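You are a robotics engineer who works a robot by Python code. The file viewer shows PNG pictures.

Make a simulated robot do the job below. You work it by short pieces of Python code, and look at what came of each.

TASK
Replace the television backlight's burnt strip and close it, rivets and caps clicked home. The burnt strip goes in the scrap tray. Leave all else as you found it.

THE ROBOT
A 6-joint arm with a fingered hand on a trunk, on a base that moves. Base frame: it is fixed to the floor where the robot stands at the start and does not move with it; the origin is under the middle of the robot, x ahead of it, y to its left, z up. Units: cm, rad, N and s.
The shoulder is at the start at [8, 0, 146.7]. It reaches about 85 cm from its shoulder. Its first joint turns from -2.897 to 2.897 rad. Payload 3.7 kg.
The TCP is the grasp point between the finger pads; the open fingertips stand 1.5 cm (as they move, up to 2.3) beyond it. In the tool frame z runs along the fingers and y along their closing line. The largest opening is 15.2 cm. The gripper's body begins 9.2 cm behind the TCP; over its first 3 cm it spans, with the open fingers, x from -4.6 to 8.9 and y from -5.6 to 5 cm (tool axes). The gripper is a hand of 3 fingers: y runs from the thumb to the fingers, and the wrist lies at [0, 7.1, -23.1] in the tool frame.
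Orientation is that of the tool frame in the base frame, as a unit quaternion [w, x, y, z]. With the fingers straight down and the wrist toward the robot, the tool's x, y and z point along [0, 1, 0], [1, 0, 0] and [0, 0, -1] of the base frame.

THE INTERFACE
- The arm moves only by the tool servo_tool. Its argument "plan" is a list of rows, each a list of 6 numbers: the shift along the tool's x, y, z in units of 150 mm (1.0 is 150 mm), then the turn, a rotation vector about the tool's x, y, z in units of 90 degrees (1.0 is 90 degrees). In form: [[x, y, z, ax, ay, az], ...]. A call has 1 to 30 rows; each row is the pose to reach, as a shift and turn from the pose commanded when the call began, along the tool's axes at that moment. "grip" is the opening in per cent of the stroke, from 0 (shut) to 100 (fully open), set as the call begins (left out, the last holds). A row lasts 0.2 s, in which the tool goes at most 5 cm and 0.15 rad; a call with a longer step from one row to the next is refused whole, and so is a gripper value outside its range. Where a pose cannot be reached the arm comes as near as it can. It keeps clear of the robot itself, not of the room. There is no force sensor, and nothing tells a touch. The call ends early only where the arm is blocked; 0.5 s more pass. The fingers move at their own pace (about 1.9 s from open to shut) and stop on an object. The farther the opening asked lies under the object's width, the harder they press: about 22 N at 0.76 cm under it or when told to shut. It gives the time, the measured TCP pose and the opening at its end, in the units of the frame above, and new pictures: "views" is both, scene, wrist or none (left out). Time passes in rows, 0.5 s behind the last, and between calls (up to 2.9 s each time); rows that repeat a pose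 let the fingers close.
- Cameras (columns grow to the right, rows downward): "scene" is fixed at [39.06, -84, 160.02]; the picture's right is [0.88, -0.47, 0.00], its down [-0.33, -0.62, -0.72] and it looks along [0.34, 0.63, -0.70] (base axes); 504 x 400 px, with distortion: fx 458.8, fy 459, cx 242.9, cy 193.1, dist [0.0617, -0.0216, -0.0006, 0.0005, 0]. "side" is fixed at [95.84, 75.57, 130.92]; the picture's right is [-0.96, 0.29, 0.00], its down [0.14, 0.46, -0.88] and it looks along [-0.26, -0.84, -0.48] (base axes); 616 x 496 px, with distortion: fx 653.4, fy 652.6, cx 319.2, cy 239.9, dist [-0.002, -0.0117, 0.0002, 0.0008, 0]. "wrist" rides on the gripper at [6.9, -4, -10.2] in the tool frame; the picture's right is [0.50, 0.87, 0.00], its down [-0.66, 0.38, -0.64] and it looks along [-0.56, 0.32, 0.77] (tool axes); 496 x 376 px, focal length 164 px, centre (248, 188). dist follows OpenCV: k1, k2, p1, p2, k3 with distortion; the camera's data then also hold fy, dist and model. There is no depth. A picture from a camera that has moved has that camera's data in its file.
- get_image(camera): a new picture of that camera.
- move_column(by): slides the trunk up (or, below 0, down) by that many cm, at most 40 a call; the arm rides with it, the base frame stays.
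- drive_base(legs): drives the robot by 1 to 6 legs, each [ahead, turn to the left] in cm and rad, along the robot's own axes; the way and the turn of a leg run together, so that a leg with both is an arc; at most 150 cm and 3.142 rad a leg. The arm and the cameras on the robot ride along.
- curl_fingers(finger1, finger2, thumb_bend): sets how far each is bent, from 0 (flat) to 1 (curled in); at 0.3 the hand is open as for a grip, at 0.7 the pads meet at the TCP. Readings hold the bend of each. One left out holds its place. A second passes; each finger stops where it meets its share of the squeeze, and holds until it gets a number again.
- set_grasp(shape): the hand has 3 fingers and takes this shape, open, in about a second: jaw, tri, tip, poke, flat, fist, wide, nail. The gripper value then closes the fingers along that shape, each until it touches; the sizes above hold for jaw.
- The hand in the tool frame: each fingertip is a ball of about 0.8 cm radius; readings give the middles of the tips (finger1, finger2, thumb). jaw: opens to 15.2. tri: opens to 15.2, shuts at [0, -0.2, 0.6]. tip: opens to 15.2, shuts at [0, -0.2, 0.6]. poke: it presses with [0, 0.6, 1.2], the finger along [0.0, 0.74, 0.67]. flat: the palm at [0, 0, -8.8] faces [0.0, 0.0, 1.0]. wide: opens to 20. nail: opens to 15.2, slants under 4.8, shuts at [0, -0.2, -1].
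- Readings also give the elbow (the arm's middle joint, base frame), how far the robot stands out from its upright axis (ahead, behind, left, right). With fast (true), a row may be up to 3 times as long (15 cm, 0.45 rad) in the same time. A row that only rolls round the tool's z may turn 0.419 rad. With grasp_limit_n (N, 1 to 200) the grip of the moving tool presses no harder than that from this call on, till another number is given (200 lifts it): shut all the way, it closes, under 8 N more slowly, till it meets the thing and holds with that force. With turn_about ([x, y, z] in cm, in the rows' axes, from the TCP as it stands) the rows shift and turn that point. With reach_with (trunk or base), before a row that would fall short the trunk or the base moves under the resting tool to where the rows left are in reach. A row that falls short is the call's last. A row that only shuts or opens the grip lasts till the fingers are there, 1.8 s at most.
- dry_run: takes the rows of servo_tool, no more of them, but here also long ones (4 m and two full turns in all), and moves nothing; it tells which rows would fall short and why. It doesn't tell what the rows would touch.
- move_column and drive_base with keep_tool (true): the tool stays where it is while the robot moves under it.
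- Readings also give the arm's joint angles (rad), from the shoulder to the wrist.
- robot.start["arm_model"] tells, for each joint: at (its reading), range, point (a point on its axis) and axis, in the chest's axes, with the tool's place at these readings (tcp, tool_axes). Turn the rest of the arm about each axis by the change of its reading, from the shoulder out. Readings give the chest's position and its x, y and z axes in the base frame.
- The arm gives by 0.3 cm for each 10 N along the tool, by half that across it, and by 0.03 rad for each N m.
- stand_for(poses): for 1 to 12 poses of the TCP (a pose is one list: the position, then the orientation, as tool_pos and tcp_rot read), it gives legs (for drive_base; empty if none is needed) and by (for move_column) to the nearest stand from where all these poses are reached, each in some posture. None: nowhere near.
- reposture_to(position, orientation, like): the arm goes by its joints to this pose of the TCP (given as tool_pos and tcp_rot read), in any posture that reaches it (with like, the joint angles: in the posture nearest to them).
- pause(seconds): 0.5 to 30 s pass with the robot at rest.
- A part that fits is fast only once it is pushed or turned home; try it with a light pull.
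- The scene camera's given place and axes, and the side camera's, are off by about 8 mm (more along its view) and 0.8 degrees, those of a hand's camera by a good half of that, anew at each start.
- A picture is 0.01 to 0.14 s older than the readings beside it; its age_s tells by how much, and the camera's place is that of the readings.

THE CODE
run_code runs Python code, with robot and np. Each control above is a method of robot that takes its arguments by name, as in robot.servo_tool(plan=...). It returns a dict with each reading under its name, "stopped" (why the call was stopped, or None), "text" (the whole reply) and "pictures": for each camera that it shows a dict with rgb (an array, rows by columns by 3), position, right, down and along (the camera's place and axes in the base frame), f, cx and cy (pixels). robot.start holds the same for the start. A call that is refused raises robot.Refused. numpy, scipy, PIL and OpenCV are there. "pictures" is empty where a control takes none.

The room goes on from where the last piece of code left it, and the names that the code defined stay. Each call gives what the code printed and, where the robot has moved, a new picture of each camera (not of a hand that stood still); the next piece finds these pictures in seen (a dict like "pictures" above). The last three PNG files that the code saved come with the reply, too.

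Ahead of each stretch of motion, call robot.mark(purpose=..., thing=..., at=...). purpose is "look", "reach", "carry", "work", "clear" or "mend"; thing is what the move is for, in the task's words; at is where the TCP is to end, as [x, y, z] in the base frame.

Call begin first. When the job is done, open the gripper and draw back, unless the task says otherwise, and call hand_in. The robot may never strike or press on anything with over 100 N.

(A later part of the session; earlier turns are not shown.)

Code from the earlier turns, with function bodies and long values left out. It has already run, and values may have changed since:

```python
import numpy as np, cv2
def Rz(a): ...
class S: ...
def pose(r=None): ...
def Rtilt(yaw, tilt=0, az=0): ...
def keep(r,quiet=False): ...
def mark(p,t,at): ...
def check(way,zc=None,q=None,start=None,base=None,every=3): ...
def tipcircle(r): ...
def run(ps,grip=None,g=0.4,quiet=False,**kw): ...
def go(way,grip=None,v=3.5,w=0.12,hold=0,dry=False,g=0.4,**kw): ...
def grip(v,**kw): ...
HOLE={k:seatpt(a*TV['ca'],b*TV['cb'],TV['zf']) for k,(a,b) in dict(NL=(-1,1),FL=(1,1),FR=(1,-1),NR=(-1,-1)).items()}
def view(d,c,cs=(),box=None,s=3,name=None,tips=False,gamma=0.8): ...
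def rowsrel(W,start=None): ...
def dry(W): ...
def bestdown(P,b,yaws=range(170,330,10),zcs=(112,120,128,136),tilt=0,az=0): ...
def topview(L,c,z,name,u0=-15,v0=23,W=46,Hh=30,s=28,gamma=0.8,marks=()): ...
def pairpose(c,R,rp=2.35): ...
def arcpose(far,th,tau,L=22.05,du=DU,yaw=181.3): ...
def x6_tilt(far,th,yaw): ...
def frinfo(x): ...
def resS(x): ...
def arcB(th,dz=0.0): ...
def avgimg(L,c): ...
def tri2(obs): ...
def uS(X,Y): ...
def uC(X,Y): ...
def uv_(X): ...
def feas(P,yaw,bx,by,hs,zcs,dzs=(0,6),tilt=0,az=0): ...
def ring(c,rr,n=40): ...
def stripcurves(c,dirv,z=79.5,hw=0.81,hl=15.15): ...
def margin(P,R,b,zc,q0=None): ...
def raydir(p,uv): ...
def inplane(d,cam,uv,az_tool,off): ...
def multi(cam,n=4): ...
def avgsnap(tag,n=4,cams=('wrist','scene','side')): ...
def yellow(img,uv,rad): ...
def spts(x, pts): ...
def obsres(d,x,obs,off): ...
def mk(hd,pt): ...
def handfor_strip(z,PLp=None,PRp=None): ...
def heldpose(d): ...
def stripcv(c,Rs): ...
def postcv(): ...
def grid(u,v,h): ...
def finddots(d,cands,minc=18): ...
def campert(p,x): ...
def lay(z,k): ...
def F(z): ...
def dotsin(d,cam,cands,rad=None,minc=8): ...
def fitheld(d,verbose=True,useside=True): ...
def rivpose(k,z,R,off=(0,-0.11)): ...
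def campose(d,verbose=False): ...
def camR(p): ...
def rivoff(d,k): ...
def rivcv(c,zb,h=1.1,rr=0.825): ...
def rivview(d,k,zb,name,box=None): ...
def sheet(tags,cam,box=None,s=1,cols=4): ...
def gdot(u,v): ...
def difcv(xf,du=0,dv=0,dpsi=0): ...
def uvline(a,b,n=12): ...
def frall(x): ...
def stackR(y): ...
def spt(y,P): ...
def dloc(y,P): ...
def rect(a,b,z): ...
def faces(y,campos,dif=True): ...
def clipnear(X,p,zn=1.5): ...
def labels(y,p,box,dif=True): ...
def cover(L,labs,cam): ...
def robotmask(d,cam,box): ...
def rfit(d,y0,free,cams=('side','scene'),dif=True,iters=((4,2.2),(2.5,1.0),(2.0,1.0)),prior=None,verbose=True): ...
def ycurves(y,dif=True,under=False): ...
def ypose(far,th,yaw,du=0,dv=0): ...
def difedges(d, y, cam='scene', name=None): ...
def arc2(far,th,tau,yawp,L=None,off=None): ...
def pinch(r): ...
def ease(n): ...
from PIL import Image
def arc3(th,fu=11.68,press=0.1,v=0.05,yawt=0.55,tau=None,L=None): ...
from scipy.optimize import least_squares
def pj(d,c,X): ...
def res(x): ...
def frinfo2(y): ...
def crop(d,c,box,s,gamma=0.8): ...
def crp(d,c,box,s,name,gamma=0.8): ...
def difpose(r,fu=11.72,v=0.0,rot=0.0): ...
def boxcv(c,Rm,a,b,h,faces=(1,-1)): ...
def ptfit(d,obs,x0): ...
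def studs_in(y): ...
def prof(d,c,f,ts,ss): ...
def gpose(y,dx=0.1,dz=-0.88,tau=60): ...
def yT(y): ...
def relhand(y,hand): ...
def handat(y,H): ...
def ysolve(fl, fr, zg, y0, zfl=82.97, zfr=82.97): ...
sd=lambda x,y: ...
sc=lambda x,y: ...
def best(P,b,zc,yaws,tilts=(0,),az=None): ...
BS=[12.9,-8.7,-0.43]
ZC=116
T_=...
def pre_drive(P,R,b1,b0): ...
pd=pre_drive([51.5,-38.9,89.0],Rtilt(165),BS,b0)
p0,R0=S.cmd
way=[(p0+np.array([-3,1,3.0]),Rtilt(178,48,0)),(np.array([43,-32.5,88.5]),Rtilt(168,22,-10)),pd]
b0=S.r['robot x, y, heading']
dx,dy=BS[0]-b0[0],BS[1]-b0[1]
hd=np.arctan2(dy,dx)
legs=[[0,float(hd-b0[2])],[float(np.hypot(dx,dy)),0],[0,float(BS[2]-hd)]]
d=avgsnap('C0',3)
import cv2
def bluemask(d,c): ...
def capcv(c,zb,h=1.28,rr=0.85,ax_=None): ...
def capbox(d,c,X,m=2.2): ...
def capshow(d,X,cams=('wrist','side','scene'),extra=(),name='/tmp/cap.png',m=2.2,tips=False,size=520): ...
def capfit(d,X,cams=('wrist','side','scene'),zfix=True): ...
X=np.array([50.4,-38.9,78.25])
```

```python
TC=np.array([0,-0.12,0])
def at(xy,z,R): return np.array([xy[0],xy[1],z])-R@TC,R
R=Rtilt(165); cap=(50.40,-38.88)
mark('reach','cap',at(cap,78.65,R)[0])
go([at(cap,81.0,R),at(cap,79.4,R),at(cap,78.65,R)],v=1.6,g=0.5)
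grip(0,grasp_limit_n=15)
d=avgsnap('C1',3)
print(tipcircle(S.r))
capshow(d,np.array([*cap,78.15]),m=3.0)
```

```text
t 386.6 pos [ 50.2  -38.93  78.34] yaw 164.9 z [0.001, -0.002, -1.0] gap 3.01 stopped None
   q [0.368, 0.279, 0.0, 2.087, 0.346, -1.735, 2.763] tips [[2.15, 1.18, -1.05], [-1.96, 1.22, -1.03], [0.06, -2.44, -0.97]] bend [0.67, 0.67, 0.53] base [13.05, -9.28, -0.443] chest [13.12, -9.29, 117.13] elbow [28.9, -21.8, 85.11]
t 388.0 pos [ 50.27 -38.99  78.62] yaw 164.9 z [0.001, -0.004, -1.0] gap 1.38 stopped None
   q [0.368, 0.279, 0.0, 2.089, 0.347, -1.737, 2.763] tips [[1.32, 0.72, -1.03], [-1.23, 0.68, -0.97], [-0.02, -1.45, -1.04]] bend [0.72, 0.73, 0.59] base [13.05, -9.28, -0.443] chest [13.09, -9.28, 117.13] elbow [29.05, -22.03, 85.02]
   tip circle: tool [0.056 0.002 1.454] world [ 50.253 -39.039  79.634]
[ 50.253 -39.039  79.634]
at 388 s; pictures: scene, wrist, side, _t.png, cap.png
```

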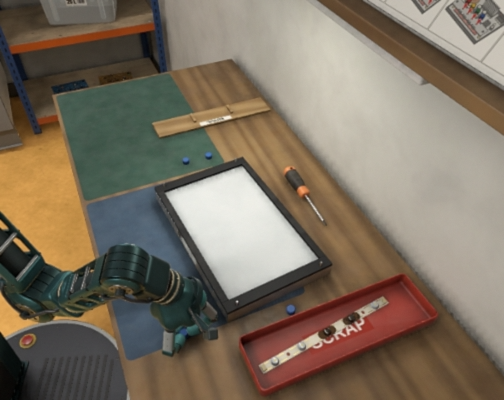

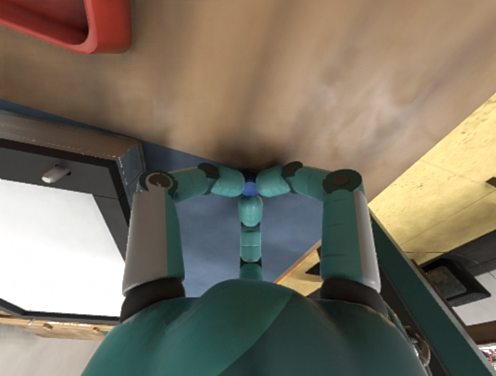

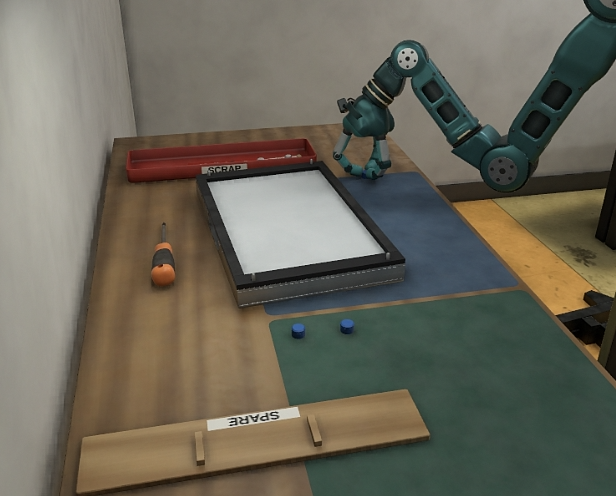

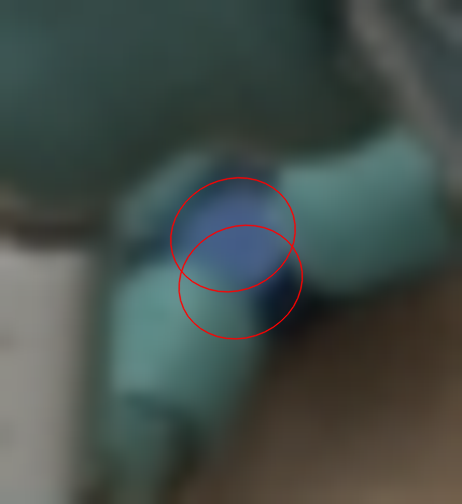

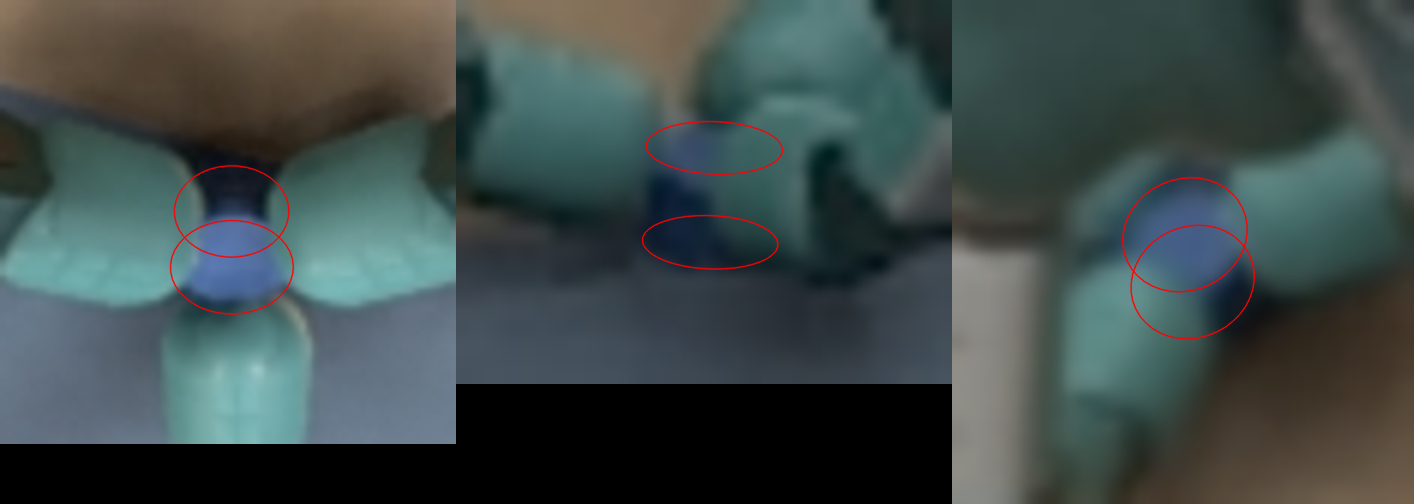

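```python
print(S.cmd[0])
zp=S.cmd[0][2]; ZS=zp+(81.99-78.15)   # TCP height with the cap seated
st=np.array(HOLE['NR'][:2]); print(st,ZS)
TC=np.array([0.02,-0.08,0])
mark('carry','cap',at(st,ZS,R)[0])
p0=S.cmd[0]
go([(p0+[0,0,1.0],R),(p0+[1.2,-0.1,4.0],R),at(st+[-5,0.3],ZS+2.2,R),at(st+[-0.6,0],ZS+1.9,R),at(st,ZS+1.45,R)],v=2.2,g=0.5)
d=avgsnap('C2',4)
def studcv(st):
    return capcv(st,81.99,0.98,0.27)
def hovshow(d,st,zs,**kw):
    P,Rr=pose(d['r']); c=P+Rr@TC; X=np.array([c[0],c[1],81.99+P[2]-zs]); print('cap centre',X,'stud',st,'err',X[:2]-st)
    capshow(d,X,extra=studcv(st),m=2.6,**kw)
hovshow(d,st,ZS)
```

```text
[ 50.242 -38.889  78.495]
[ 61.569 -39.77 ] 82.335
t 390.3 pos [ 61.63 -39.77  83.74] yaw 165.4 z [-0.006, 0.001, -1.0] gap 1.27 stopped None
   q [0.19, 0.593, 0.0, 1.768, 0.241, -1.7, 2.876] tips [[1.32, 0.72, -1.03], [-1.23, 0.68, -0.97], [-0.02, -1.45, -1.04]] bend [0.72, 0.73, 0.59] base [13.05, -9.28, -0.443] chest [13.11, -9.29, 117.13] elbow [38.0, -25.7, 90.61]
cap centre [ 61.702 -39.81   83.395] stud [ 61.569 -39.77 ] err [ 0.133 -0.04 ]
at 390 s; pictures: scene, wrist, side, _t.png, cap.png
```

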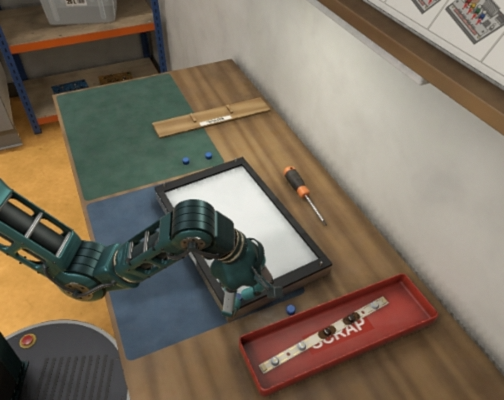

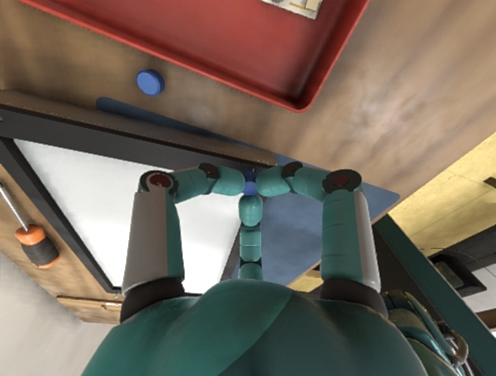

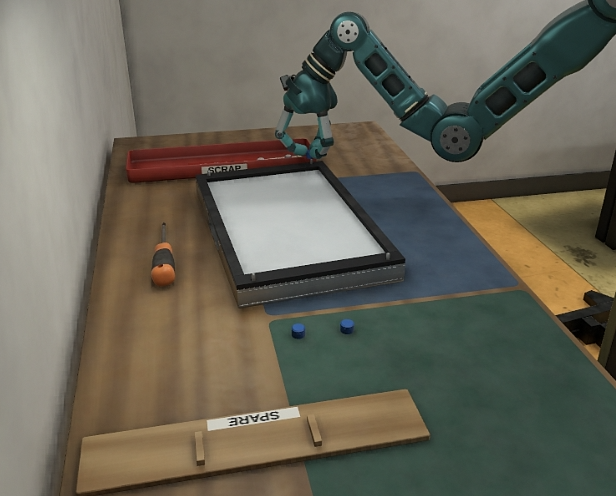

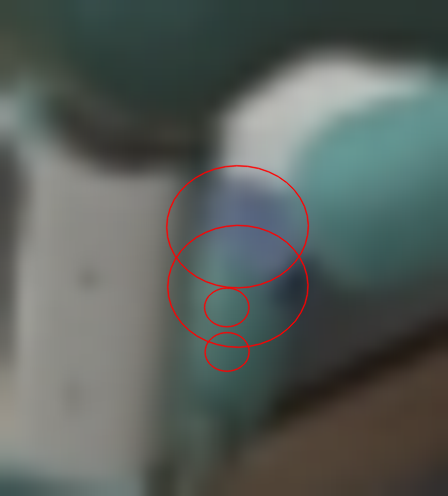

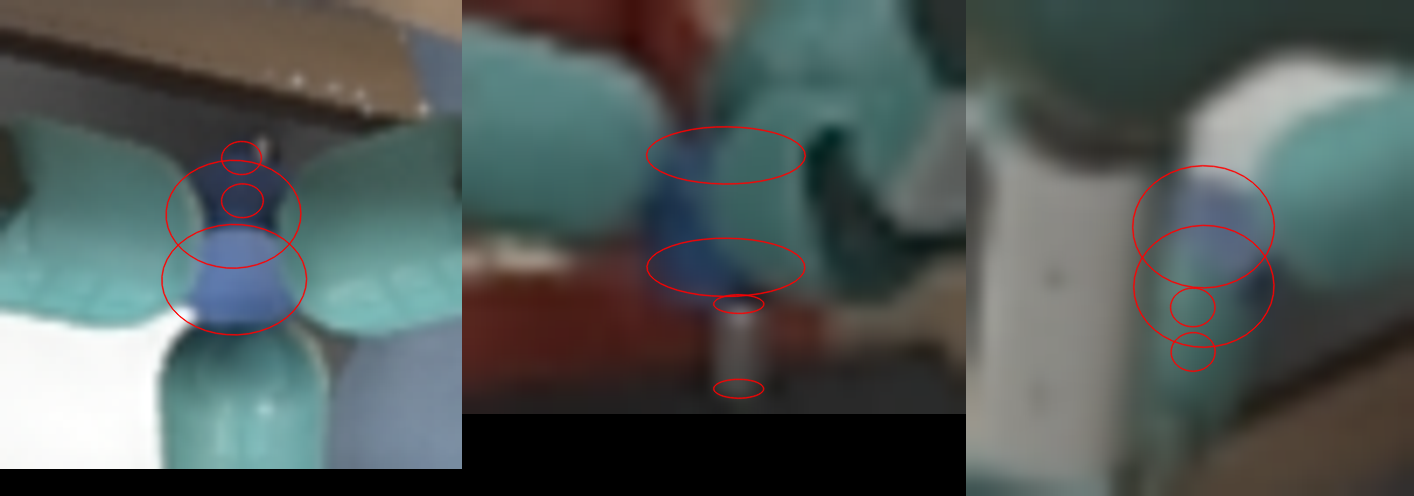

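```python
ZS=82.42
def presscap(dxy,ZS,over=0.65):
    p0,R0=S.cmd; xy=p0[:2]+np.array(dxy)
    mark('work','cap',[xy[0],xy[1],ZS])
    run([(np.r_[xy,z],R0) for z in (p0[2]-0.15,ZS+0.95,ZS+0.7,ZS+0.45)],g=0.0)
    z=S.r['tool_pos'][2]; print('z',z,'cmd',S.cmd[0][2],'gap',S.r['finger_gap'])
    if z-S.cmd[0][2]>0.33: print('BLOCKED?'); return False
    run([(np.r_[xy,z],R0) for z in (ZS+0.15,ZS-0.15,ZS-0.42,ZS-over)],g=0.0)
    return True
ok=presscap([-0.15,0.0],ZS)
d=avgsnap('C3',3)
capshow(d,np.r_[st,81.98],m=2.6)
```

```text
t 391.6 pos [ 61.33 -39.73  82.92] yaw 165.4 z [-0.003, 0.0, -1.0] gap 1.2 stopped None
   q [0.192, 0.571, 0.0, 1.772, 0.241, -1.679, 2.871] tips [[1.32, 0.72, -1.03], [-1.23, 0.68, -0.97], [-0.02, -1.45, -1.04]] bend [0.72, 0.73, 0.59] base [13.05, -9.28, -0.443] chest [13.13, -9.3, 117.13] elbow [37.77, -25.6, 90.02]
z 82.92 cmd 82.87 gap 1.2
t 392.9 pos [ 61.34 -39.79  82.51] yaw 165.4 z [0.005, -0.004, -1.0] gap 1.39 stopped None
   q [0.194, 0.56, 0.0, 1.765, 0.243, -1.653, 2.864] tips [[1.29, 0.6, -1.12], [-1.18, 0.61, -1.1], [-0.05, -1.53, -1.09]] bend [0.73, 0.73, 0.58] base [13.05, -9.28, -0.443] chest [12.99, -9.11, 117.18] elbow [37.37, -25.28, 90.05]
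at 393 s; pictures: scene, wrist, side, _t.png, cap.png
```

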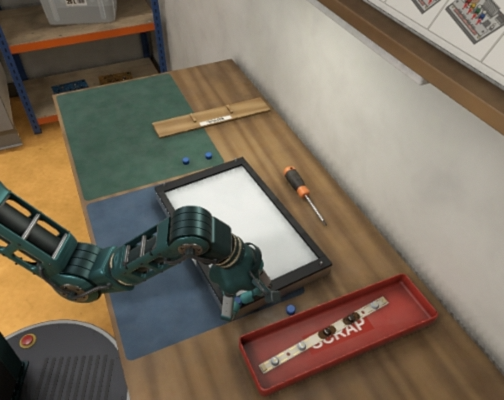

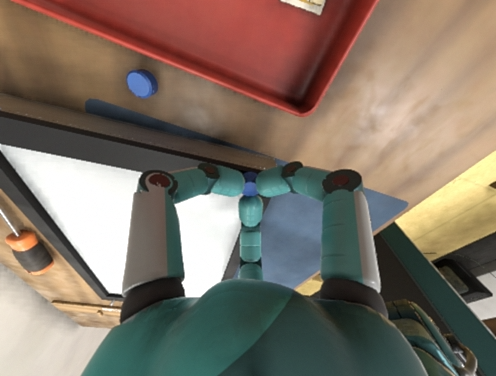

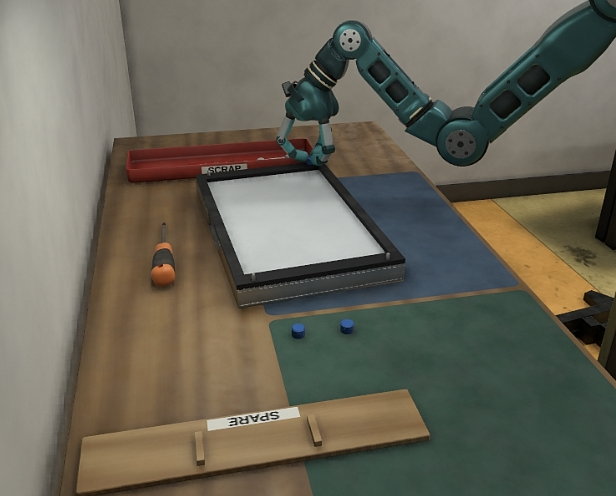

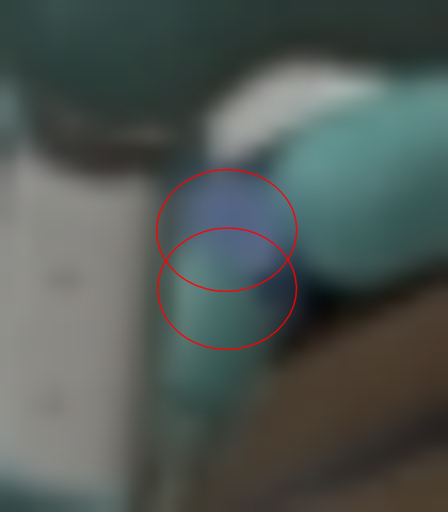

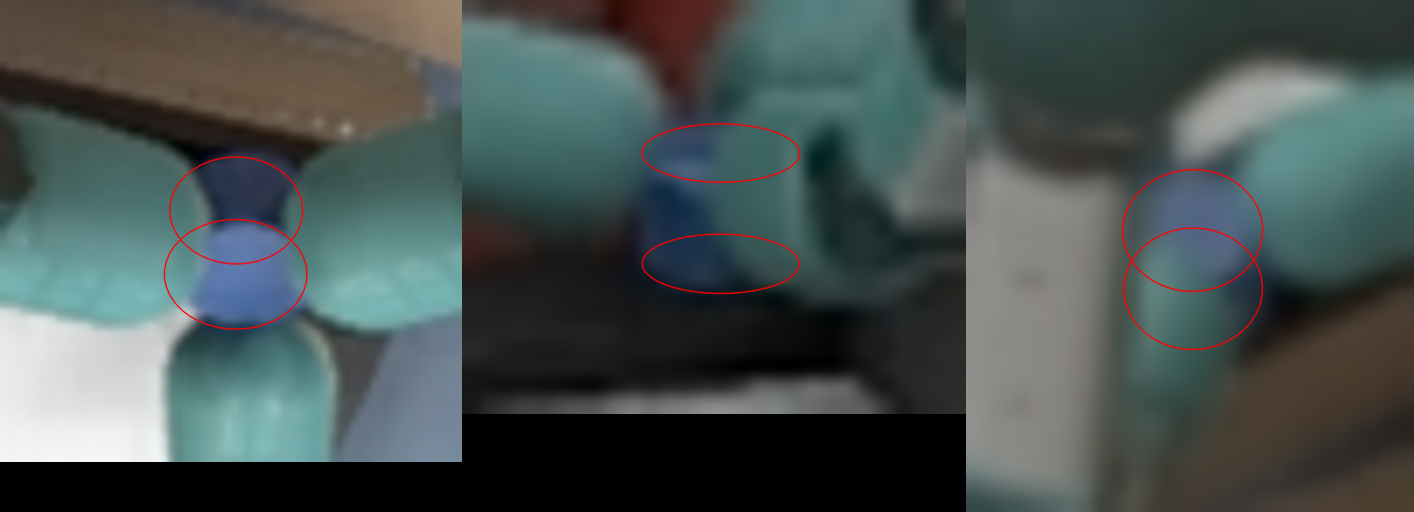

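```python
def lightpull(ZS,up=2.2):
    p0,R0=S.cmd; xy=p0[:2]
    mark('work','cap',[xy[0],xy[1],ZS+up])
    run([(np.r_[xy,z],R0) for z in (ZS-0.3,ZS)],g=0.0,grip=0,grasp_limit_n=2)
    run([(np.r_[xy,z],R0) for z in (ZS+0.2,ZS+0.5,ZS+0.9,ZS+1.5,ZS+up)],g=0.5)
lightpull(ZS)
d=avgsnap('C4',4)
capshow(d,np.r_[st,81.98],m=2.6)
dref=S.pics[4]
b=capbox(d,'side',np.r_[st,81.98],2.6)
A=crop(d,'side',b,18,0.7); B=crop(S.pics[2],'side',b,18,0.7)
Image.fromarray(np.hstack([A,B])).save('/tmp/a.png')
```

```text
t 393.8 pos [ 61.48 -39.83  82.56] yaw 165.5 z [-0.001, 0.002, -1.0] gap 1.29 stopped None
   q [0.194, 0.564, 0.0, 1.766, 0.243, -1.665, 2.868] tips [[1.33, 0.8, -0.95], [-1.18, 0.69, -0.98], [0.0, -1.51, -0.98]] bend [0.72, 0.73, 0.59] base [13.06, -9.28, -0.443] chest [13.06, -9.24, 117.1] elbow [37.41, -25.41, 90.17]
t 395.2 pos [ 61.29 -39.68  84.75] yaw 165.3 z [-0.002, 0.003, -1.0] gap 1.26 stopped None
   q [0.192, 0.599, 0.0, 1.794, 0.243, -1.73, 2.883] tips [[1.16, 0.67, -0.94], [-1.18, 0.69, -0.98], [0.0, -1.51, -0.98]] bend [0.72, 0.73, 0.59] base [13.05, -9.28, -0.443] chest [13.01, -9.26, 117.11] elbow [37.89, -25.67, 91.07]
at 395 s; pictures: scene, wrist, side, _t.png, cap.png, a.png
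```

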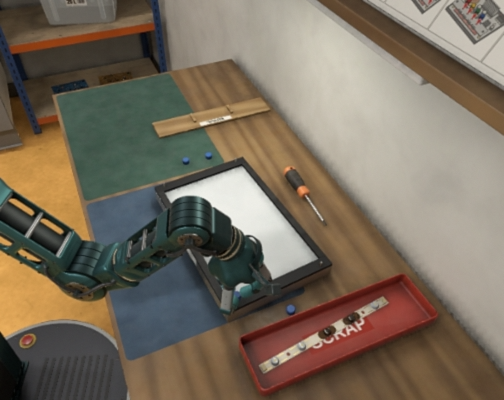

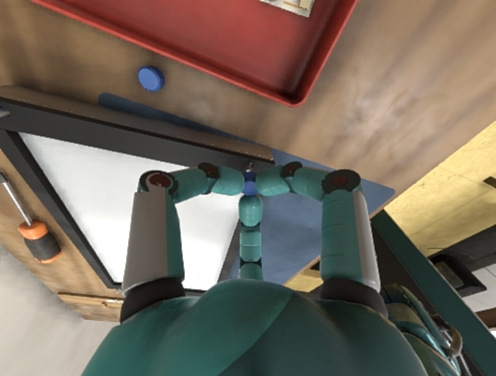

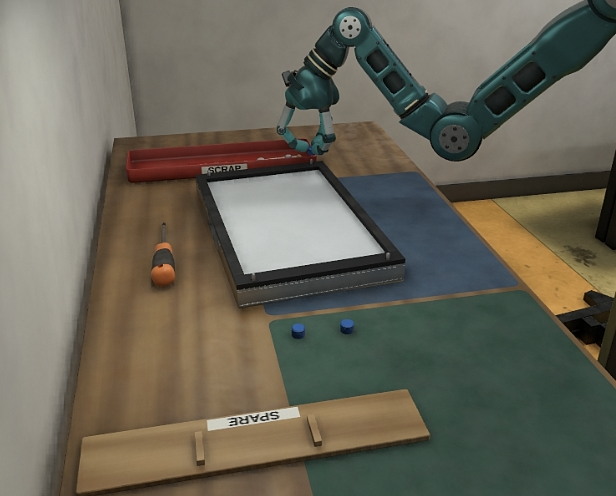

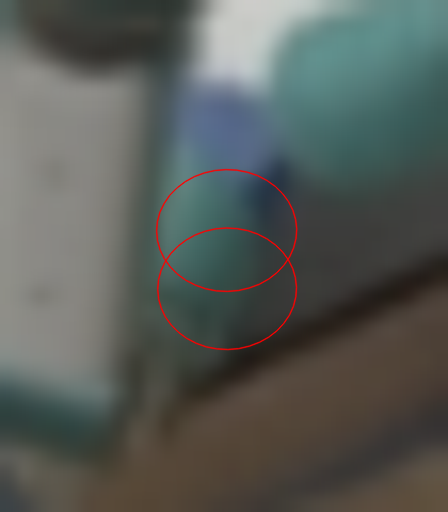

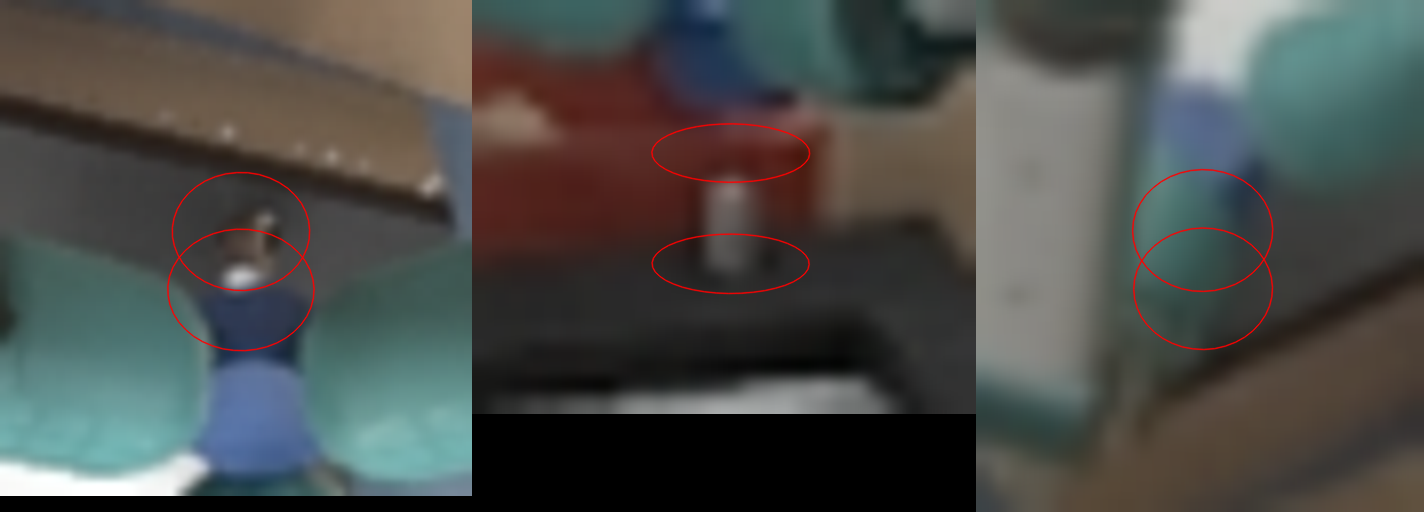

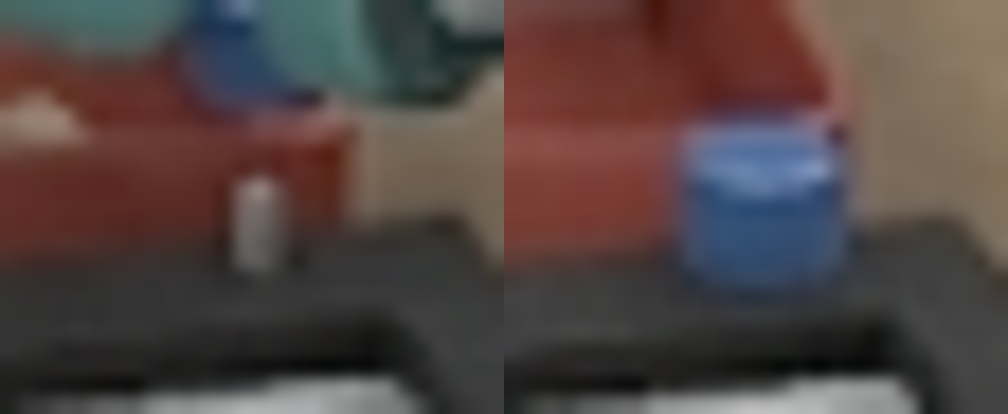

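```python
tags={e.get('tag'):e for e in S.pics}
b=capbox(d,'side',np.r_[st,81.98],2.6)
row=[crop(tags[t],'side',b,11,0.7) for t in ('aboveNR','atNR','gripNR','NRdown')]
row2=[crop(tags[t],'side',b,11,0.7) for t in ('NRpull1','NRpull2','C3','C2')]
Image.fromarray(np.vstack([np.hstack(row),np.hstack(row2)])).save('/tmp/a.png')
b=(225,155,275,205)
row=[crop(tags[t],'wrist',b,7,0.7) for t in ('atNR','gripNR','NRdown','NRpull1')]
row2=[crop(tags[t],'wrist',b,7,0.7) for t in ('NRpull2','C1','C3','C4')]
Image.fromarray(np.vstack([np.hstack(row),np.hstack(row2)])).save('/tmp/b.png')
for r in S.log:
    if 65<r['time_s']<71 or 300<r['time_s']<305 or 313<r['time_s']<319 or r['time_s']>386: print(r['time_s'],r['tool_pos'],r['chest position'],r['chest axes'][2],r['finger_gap'],[t[2] for t in r['fingertips']],r['joint angles'])
```

```text
65.7 [61.65, -39.83, 82.25] [12.17, -9.14, 119.94] [0.0, -0.0001, 1.0] 3.31 [-1.03, -1.05, -1.02] [0.419, 0.548, 0.0, 1.66, 0.248, -1.546, 2.827]
67.2 [61.48, -39.78, 82.36] [12.13, -9.11, 119.94] [-0.0003, 0.0002, 1.0] 1.43 [-0.93, -1.01, -1.02] [0.419, 0.548, 0.0, 1.662, 0.248, -1.548, 2.827]
67.9 [61.6, -39.86, 82.32] [12.1, -9.21, 119.86] [-0.0006, 0.0004, 1.0] 1.48 [-1.07, -1.01, -1.11] [0.419, 0.548, 0.0, 1.658, 0.248, -1.543, 2.826]
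68.9 [61.53, -39.84, 82.45] [12.15, -9.27, 119.95] [0.0002, -0.0005, 1.0] 1.25 [-0.98, -0.94, -1.09] [0.417, 0.552, 0.0, 1.669, 0.246, -1.557, 2.831]
70.2 [61.64, -39.97, 83.21] [12.13, -9.23, 119.96] [0.0, -0.0001, 1.0] 1.23 [-0.98, -0.94, -1.09] [0.417, 0.562, 0.0, 1.676, 0.246, -1.574, 2.834]
300.4 [71.18, -11.61, 81.71] [13.38, -2.8, 122.83] [0.0001, 0.0, 1.0] 1.27 [-0.97, -1.06, -1.13] [0.757, 0.55, 0.0, 1.508, 0.204, -1.391, 2.854]
302.5 [71.21, -11.53, 79.93] [13.11, -2.59, 122.81] [-0.0021, 0.0004, 1.0] 1.29 [-0.97, -1.06, -1.13] [0.757, 0.531, 0.0, 1.468, 0.208, -1.328, 2.84]
304.6 [71.22, -11.5, 81.77] [13.26, -2.71, 122.82] [-0.0002, 0.0, 1.0] 0.04 [-0.96, -0.91, -0.92] [0.757, 0.552, 0.0, 1.511, 0.204, -1.396, 2.855]
313.6 [71.47, -29.77, 81.52] [13.29, -2.72, 122.82] [0.0001, 0.0, 1.0] 1.16 [-1.04, -0.99, -1.04] [1.087, 0.822, 0.0, 0.976, 0.422, -1.237, 2.471]
315.5 [71.41, -29.45, 80.03] [13.23, -2.64, 122.87] [-0.0014, 0.0007, 1.0] 1.25 [-1.04, -0.99, -1.04] [1.086, 0.812, 0.0, 0.932, 0.433, -1.18, 2.445]
318.0 [71.3, -29.55, 84.52] [13.38, -2.74, 122.92] [0.0001, -0.0001, 1.0] 0.0 [-0.76, -0.77, -0.86] [1.086, 0.831, 0.0, 1.073, 0.408, -1.333, 2.519]
386.6 [50.2, -38.93, 78.34] [13.12, -9.29, 117.13] [0.0001, 0.0, 1.0] 3.01 [-1.05, -1.03, -0.97] [0.368, 0.279, 0.0, 2.087, 0.346, -1.735, 2.763]
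388.0 [50.27, -38.99, 78.62] [13.09, -9.28, 117.13] [-0.0002, 0.0001, 1.0] 1.38 [-1.03, -0.97, -1.04] [0.368, 0.279, 0.0, 2.089, 0.347, -1.737, 2.763]
390.3 [61.63, -39.77, 83.74] [13.11, -9.29, 117.13] [0.0, 0.0, 1.0] 1.27 [-1.03, -0.97, -1.04] [0.19, 0.593, 0.0, 1.768, 0.241, -1.7, 2.876]
391.6 [61.33, -39.73, 82.92] [13.13, -9.3, 117.13] [0.0001, -0.0001, 1.0] 1.2 [-1.03, -0.97, -1.04] [0.192, 0.571, 0.0, 1.772, 0.241, -1.679, 2.871]
392.9 [61.34, -39.79, 82.51] [12.99, -9.11, 117.18] [-0.001, 0.0011, 1.0] 1.39 [-1.12, -1.1, -1.09] [0.194, 0.56, 0.0, 1.765, 0.243, -1.653, 2.864]
393.8 [61.48, -39.83, 82.56] [13.06, -9.24, 117.1] [0.0003, 0.0002, 1.0] 1.29 [-0.95, -0.98, -0.98] [0.194, 0.564, 0.0, 1.766, 0.243, -1.665, 2.868]
395.2 [61.29, -39.68, 84.75] [13.01, -9.26, 117.11] [-0.0001, 0.0001, 1.0] 1.26 [-0.94, -0.98, -0.98] [0.192, 0.599, 0.0, 1.794, 0.243, -1.73, 2.883]
at 395 s; pictures: a.png, b.png
```

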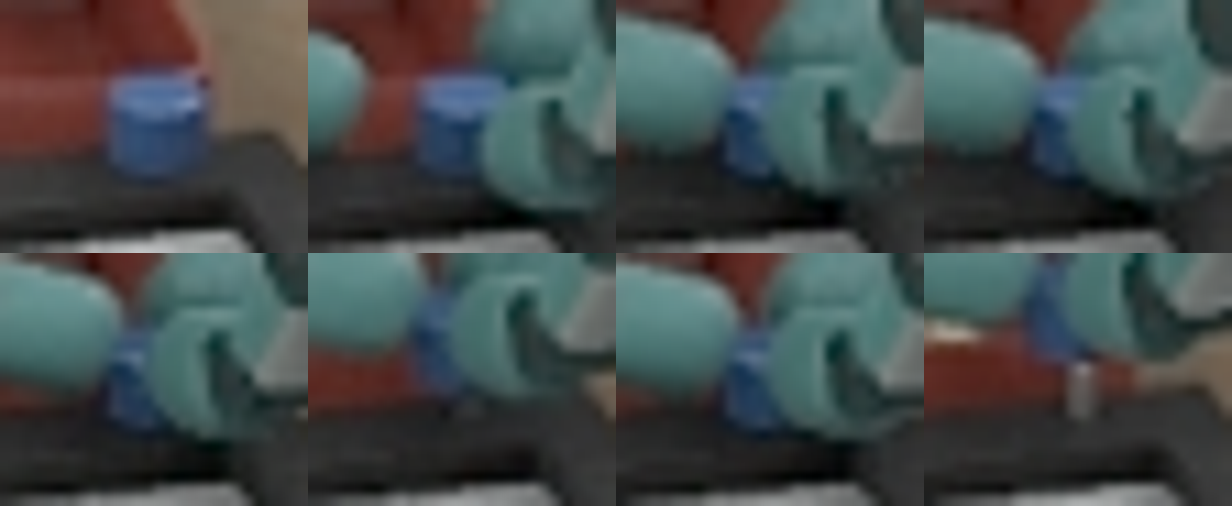

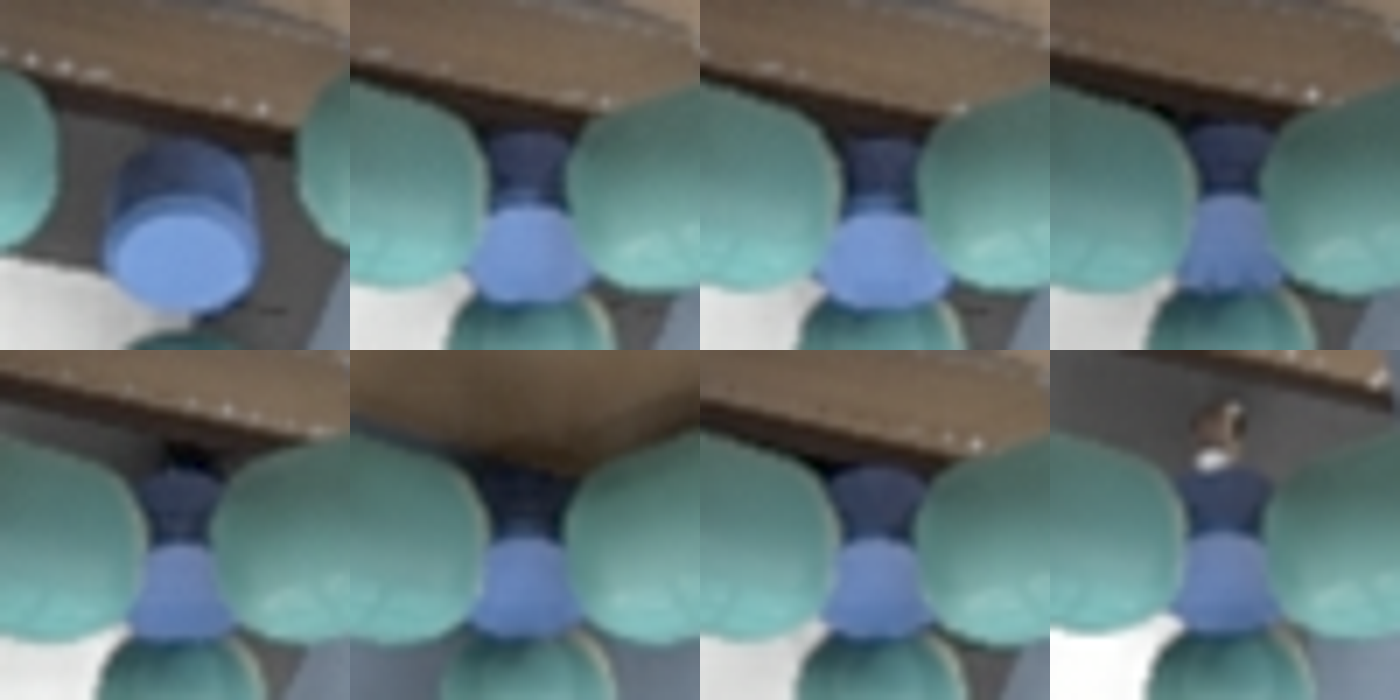

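```python
p0,R0=S.cmd; xy=p0[:2]+np.array([0.07,0.0]); print(p0)
mark('work','cap',[xy[0],xy[1],ZS])
run([(np.r_[xy,z],R0) for z in (84.1,83.5,83.1,82.7,82.3,81.9,81.55,81.25,81.25)],g=0.0,grip=0,grasp_limit_n=22)
print(S.r['chest axes'][2])
d=avgsnap('C5',3)
b=capbox(d,'side',np.r_[st,81.98],2.6)
A=[crop(e,'side',b,11,0.7) for e in (tags['aboveNR'],tags['NRdown'],tags['C3'],d)]
Image.fromarray(np.hstack(A)).save('/tmp/a.png')
b=(225,155,275,205)
Image.fromarray(np.hstack([crop(e,'wrist',b,7,0.7) for e in (tags['NRdown'],tags['C3'],d)])).save('/tmp/b.png')
```

```text
[ 61.352 -39.715  84.685]
t 397.4 pos [ 61.39 -39.83  82.45] yaw 165.2 z [0.009, -0.008, -1.0] gap 1.57 stopped None
   q [0.192, 0.557, 0.0, 1.759, 0.241, -1.641, 2.864] tips [[1.27, 0.73, -1.24], [-1.16, 0.68, -1.01], [0.01, -1.5, -1.17]] bend [0.73, 0.73, 0.58] base [13.05, -9.28, -0.443] chest [12.79, -9.17, 117.13] elbow [37.09, -25.13, 90.02]
[-0.0027, 0.0017, 1.0]
at 397 s; pictures: scene, wrist, side, a.png, b.png
```

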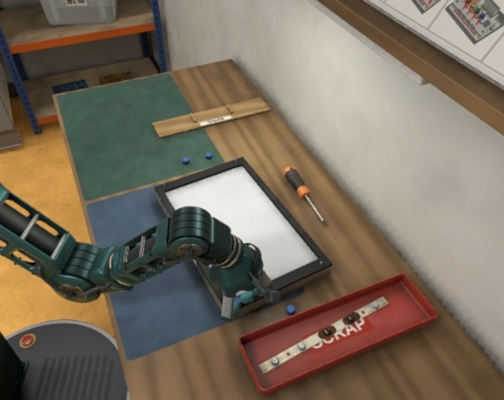

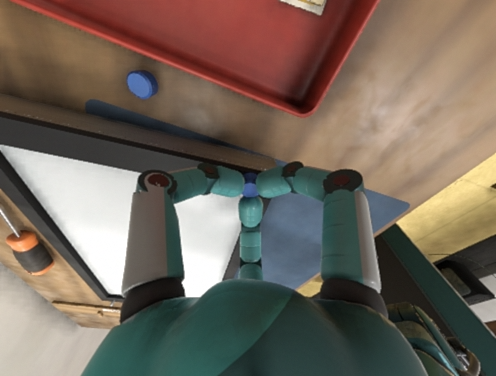

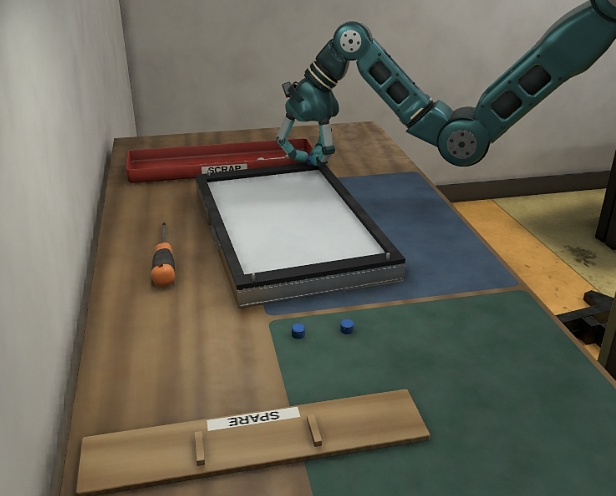

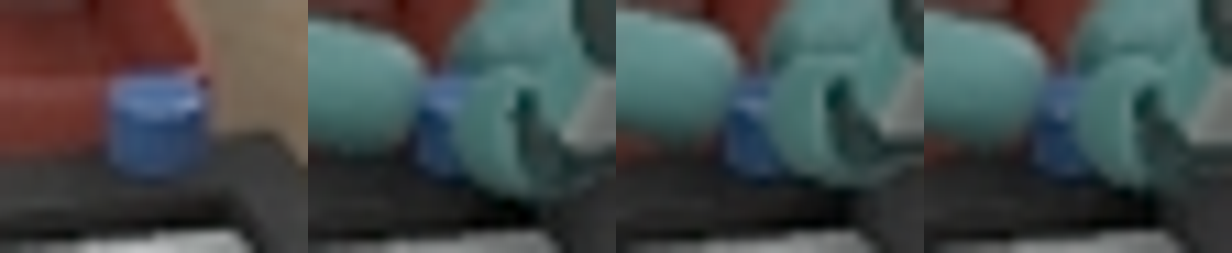

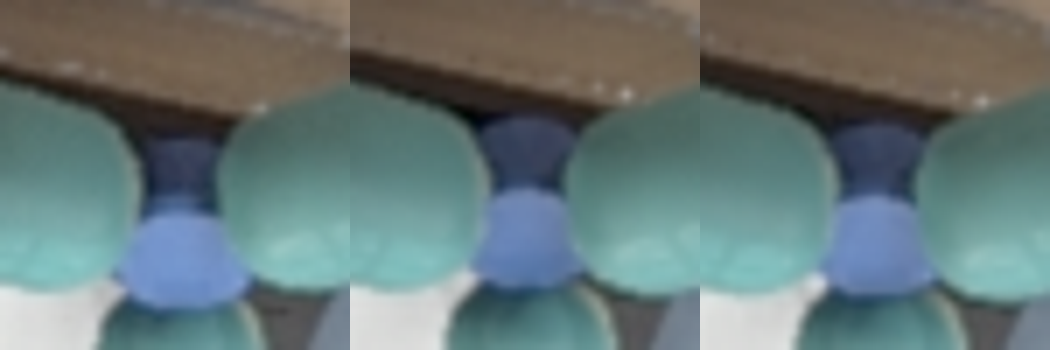

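```python
p0,R0=S.cmd; xy=p0[:2]
run([(np.r_[xy,z],R0) for z in (81.7,82.2,82.45,82.45)],g=0.0,grip=0,grasp_limit_n=1.5)
print(S.r['chest axes'][2])
run([(np.r_[xy,z],R0) for z in (82.6,82.85,83.15)],g=0.0)
print(S.r['chest axes'][2])
d=avgsnap('C6',3)
b=capbox(d,'side',np.r_[st,81.98],2.6)
A=[crop(e,'side',b,11,0.7) for e in (tags['aboveNR'],tags['NRpull2'],d)]
Image.fromarray(np.hstack(A)).save('/tmp/a.png')
b=(225,155,275,205)
Image.fromarray(np.hstack([crop(e,'wrist',b,7,0.7) for e in (tags['NRpull2'],tags['C3'],d)])).save('/tmp/b.png')
```

```text
t 398.7 pos [ 61.42 -39.81  82.5 ] yaw 165.3 z [-0.002, -0.001, -1.0] gap 1.3 stopped None
   q [0.192, 0.565, 0.0, 1.763, 0.241, -1.667, 2.869] tips [[1.23, 0.77, -0.99], [-1.28, 0.75, -1.02], [-0.01, -1.49, -1.08]] bend [0.72, 0.73, 0.59] base [13.06, -9.28, -0.443] chest [13.09, -9.19, 117.07] elbow [37.31, -25.36, 90.23]
[-0.0002, 0.0, 1.0]
t 399.9 pos [ 61.56 -39.72  83.18] yaw 165.3 z [-0.002, -0.001, -1.0] gap 1.19 stopped None
   q [0.192, 0.576, 0.0, 1.77, 0.241, -1.682, 2.873] tips [[1.23, 0.77, -0.99], [-1.28, 0.75, -1.02], [-0.01, -1.49, -1.08]] bend [0.72, 0.73, 0.59] base [13.05, -9.28, -0.443] chest [13.13, -9.19, 117.07] elbow [37.69, -25.24, 90.18]
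[0.0003, 0.0, 1.0]
at 400 s; pictures: scene, wrist, side, a.png, b.png
```

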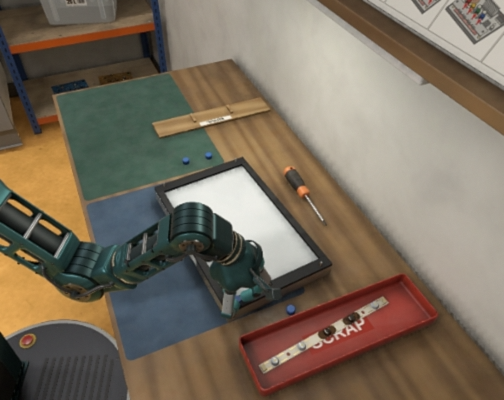

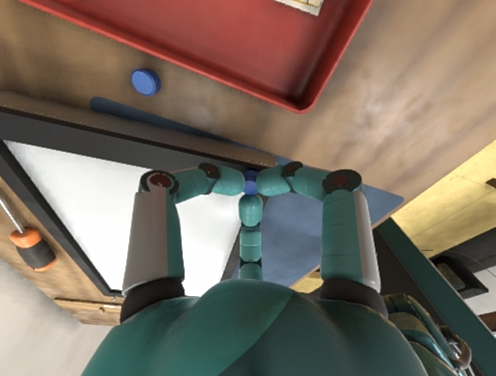

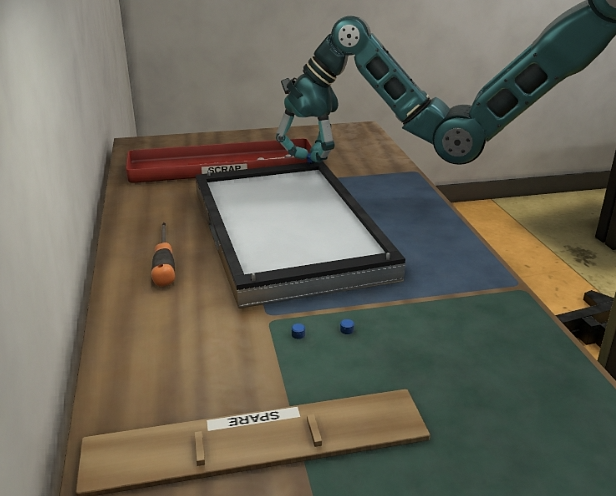

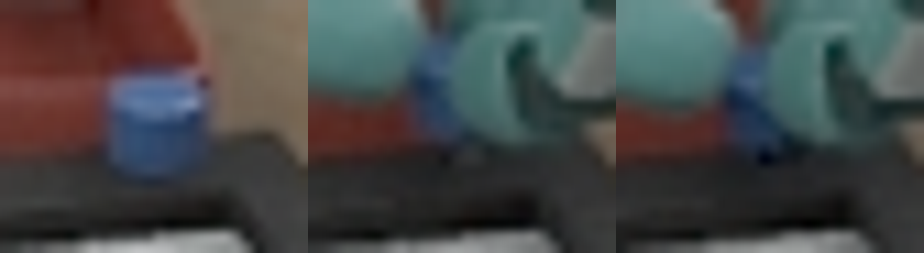

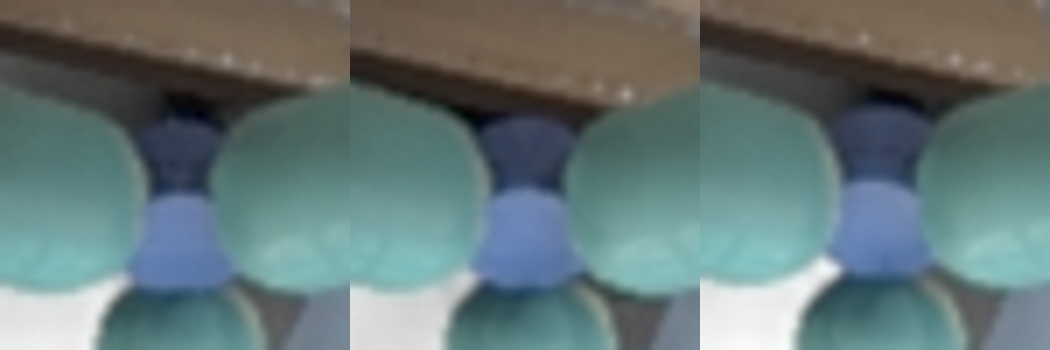

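```python
p0,R0=S.cmd; xy=p0[:2]
mark('work','cap',[xy[0],xy[1],ZS])
run([(np.r_[xy,z],R0) for z in (83.5,83.9,84.0,83.6,83.1,82.7,82.3,81.9,81.55,81.55,82.0,82.4)],g=0.0,grip=0,grasp_limit_n=12)
grip(17)
d=avgsnap('C7',5)
b=capbox(d,'side',np.r_[st,81.98],2.6)
A=[crop(e,'side',b,16,0.7) for e in (tags['aboveNR'],tags['atNR'],d)]
Image.fromarray(np.hstack(A)).save('/tmp/a.png')
b=(220,150,280,210)
Image.fromarray(np.hstack([crop(e,'wrist',b,9,0.7) for e in (tags['atNR'],d)])).save('/tmp/b.png')
```

```text
t 402.6 pos [ 61.45 -39.79  82.66] yaw 165.3 z [0.003, -0.0, -1.0] gap 1.32 stopped None
   q [0.192, 0.565, 0.0, 1.763, 0.243, -1.663, 2.869] tips [[1.23, 0.77, -0.99], [-1.28, 0.75, -1.02], [-0.01, -1.49, -1.08]] bend [0.72, 0.73, 0.59] base [13.05, -9.28, -0.443] chest [13.05, -9.17, 117.05] elbow [37.53, -25.32, 90.37]
t 403.7 pos [ 61.53 -39.74  82.3 ] yaw 165.3 z [-0.003, 0.0, -1.0] gap 2.53 stopped None
   q [0.19, 0.562, 0.0, 1.758, 0.239, -1.66, 2.868] tips [[1.96, 1.14, -1.05], [-1.79, 1.04, -1.04], [-0.02, -2.03, -1.02]] bend [0.69, 0.69, 0.55] base [13.05, -9.28, -0.443] chest [13.1, -9.2, 117.07] elbow [37.43, -25.29, 90.13]
at 404 s; pictures: scene, wrist, side, a.png, b.png
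```

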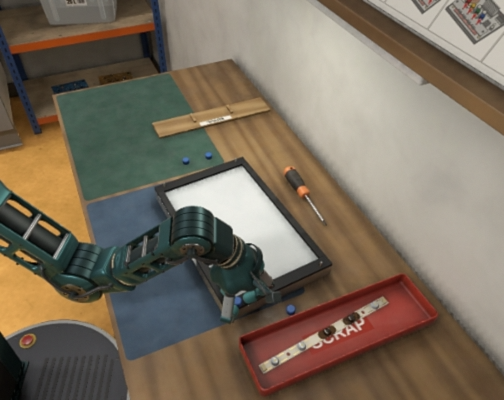

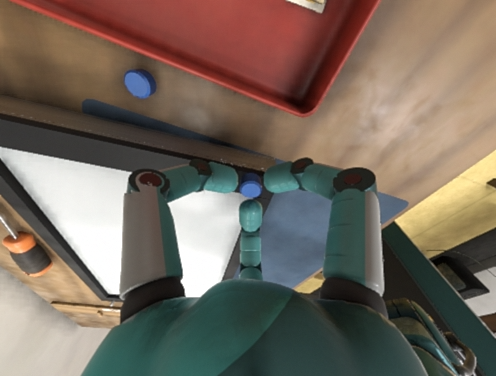

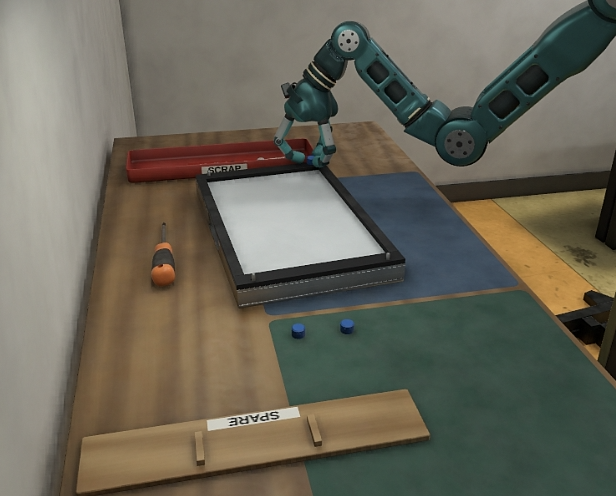

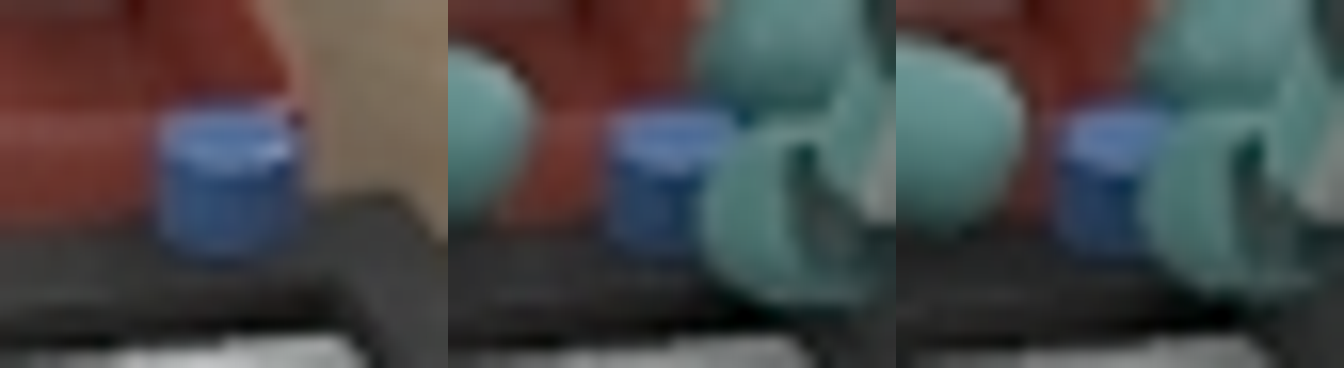

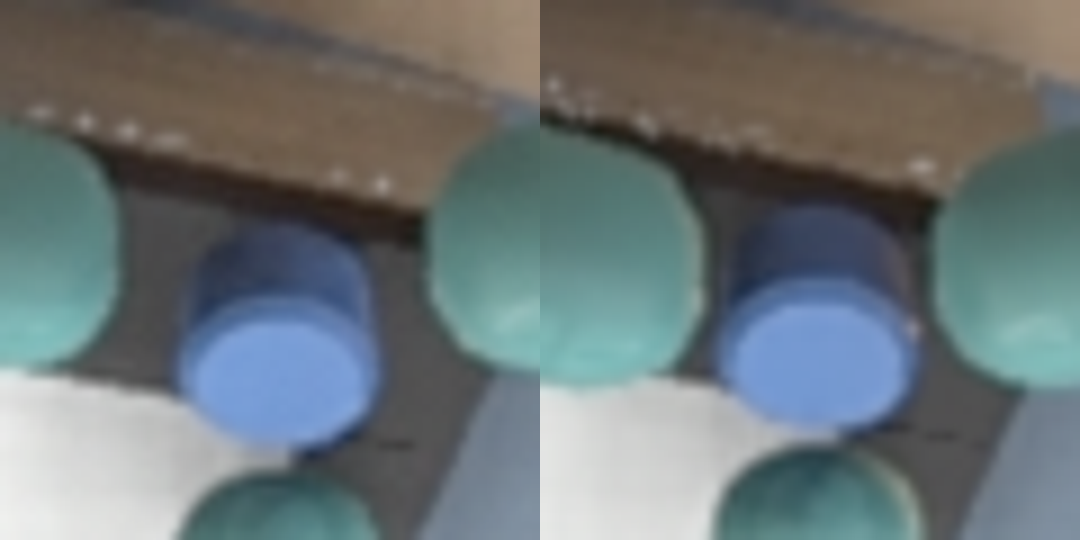

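```python
grip(0,grasp_limit_n=1)
d1=avgsnap('C8',2)
p0,R0=S.cmd; xy=p0[:2]; print(p0)
run([(np.r_[xy,p0[2]+z],R0) for z in (0.15,0.4,0.7,1.0)],g=0.0)
d=avgsnap('C9',3)
b=capbox(d,'side',np.r_[st,81.98],2.6)
A=[crop(e,'side',b,16,0.7) for e in (tags['aboveNR'],d1,d)]
Image.fromarray(np.hstack(A)).save('/tmp/a.png')
b=(220,150,280,210)
Image.fromarray(np.hstack([crop(e,'wrist',b,9,0.7) for e in (d1,d)])).save('/tmp/b.png')
```

```text
t 405.3 pos [ 61.52 -39.72  82.32] yaw 165.3 z [-0.003, 0.0, -1.0] gap 1.48 stopped None
   q [0.19, 0.562, 0.0, 1.761, 0.239, -1.662, 2.868] tips [[1.34, 0.79, -0.91], [-1.36, 0.79, -0.96], [0.03, -1.53, -0.96]] bend [0.72, 0.72, 0.58] base [13.05, -9.28, -0.443] chest [13.11, -9.23, 117.07] elbow [37.43, -25.29, 90.13]
[ 61.422 -39.715  82.4  ]
t 406.5 pos [ 61.5  -39.77  83.4 ] yaw 165.3 z [-0.003, 0.0, -1.0] gap 1.29 stopped None
   q [0.188, 0.581, 0.0, 1.772, 0.239, -1.689, 2.876] tips [[1.16, 0.7, -1.04], [-1.33, 0.74, -0.98], [0.0, -1.35, -1.03]] bend [0.73, 0.72, 0.59] base [13.05, -9.28, -0.443] chest [13.09, -9.2, 117.07] elbow [37.84, -25.27, 90.35]
at 407 s; pictures: scene, wrist, side, a.png, b.png
```

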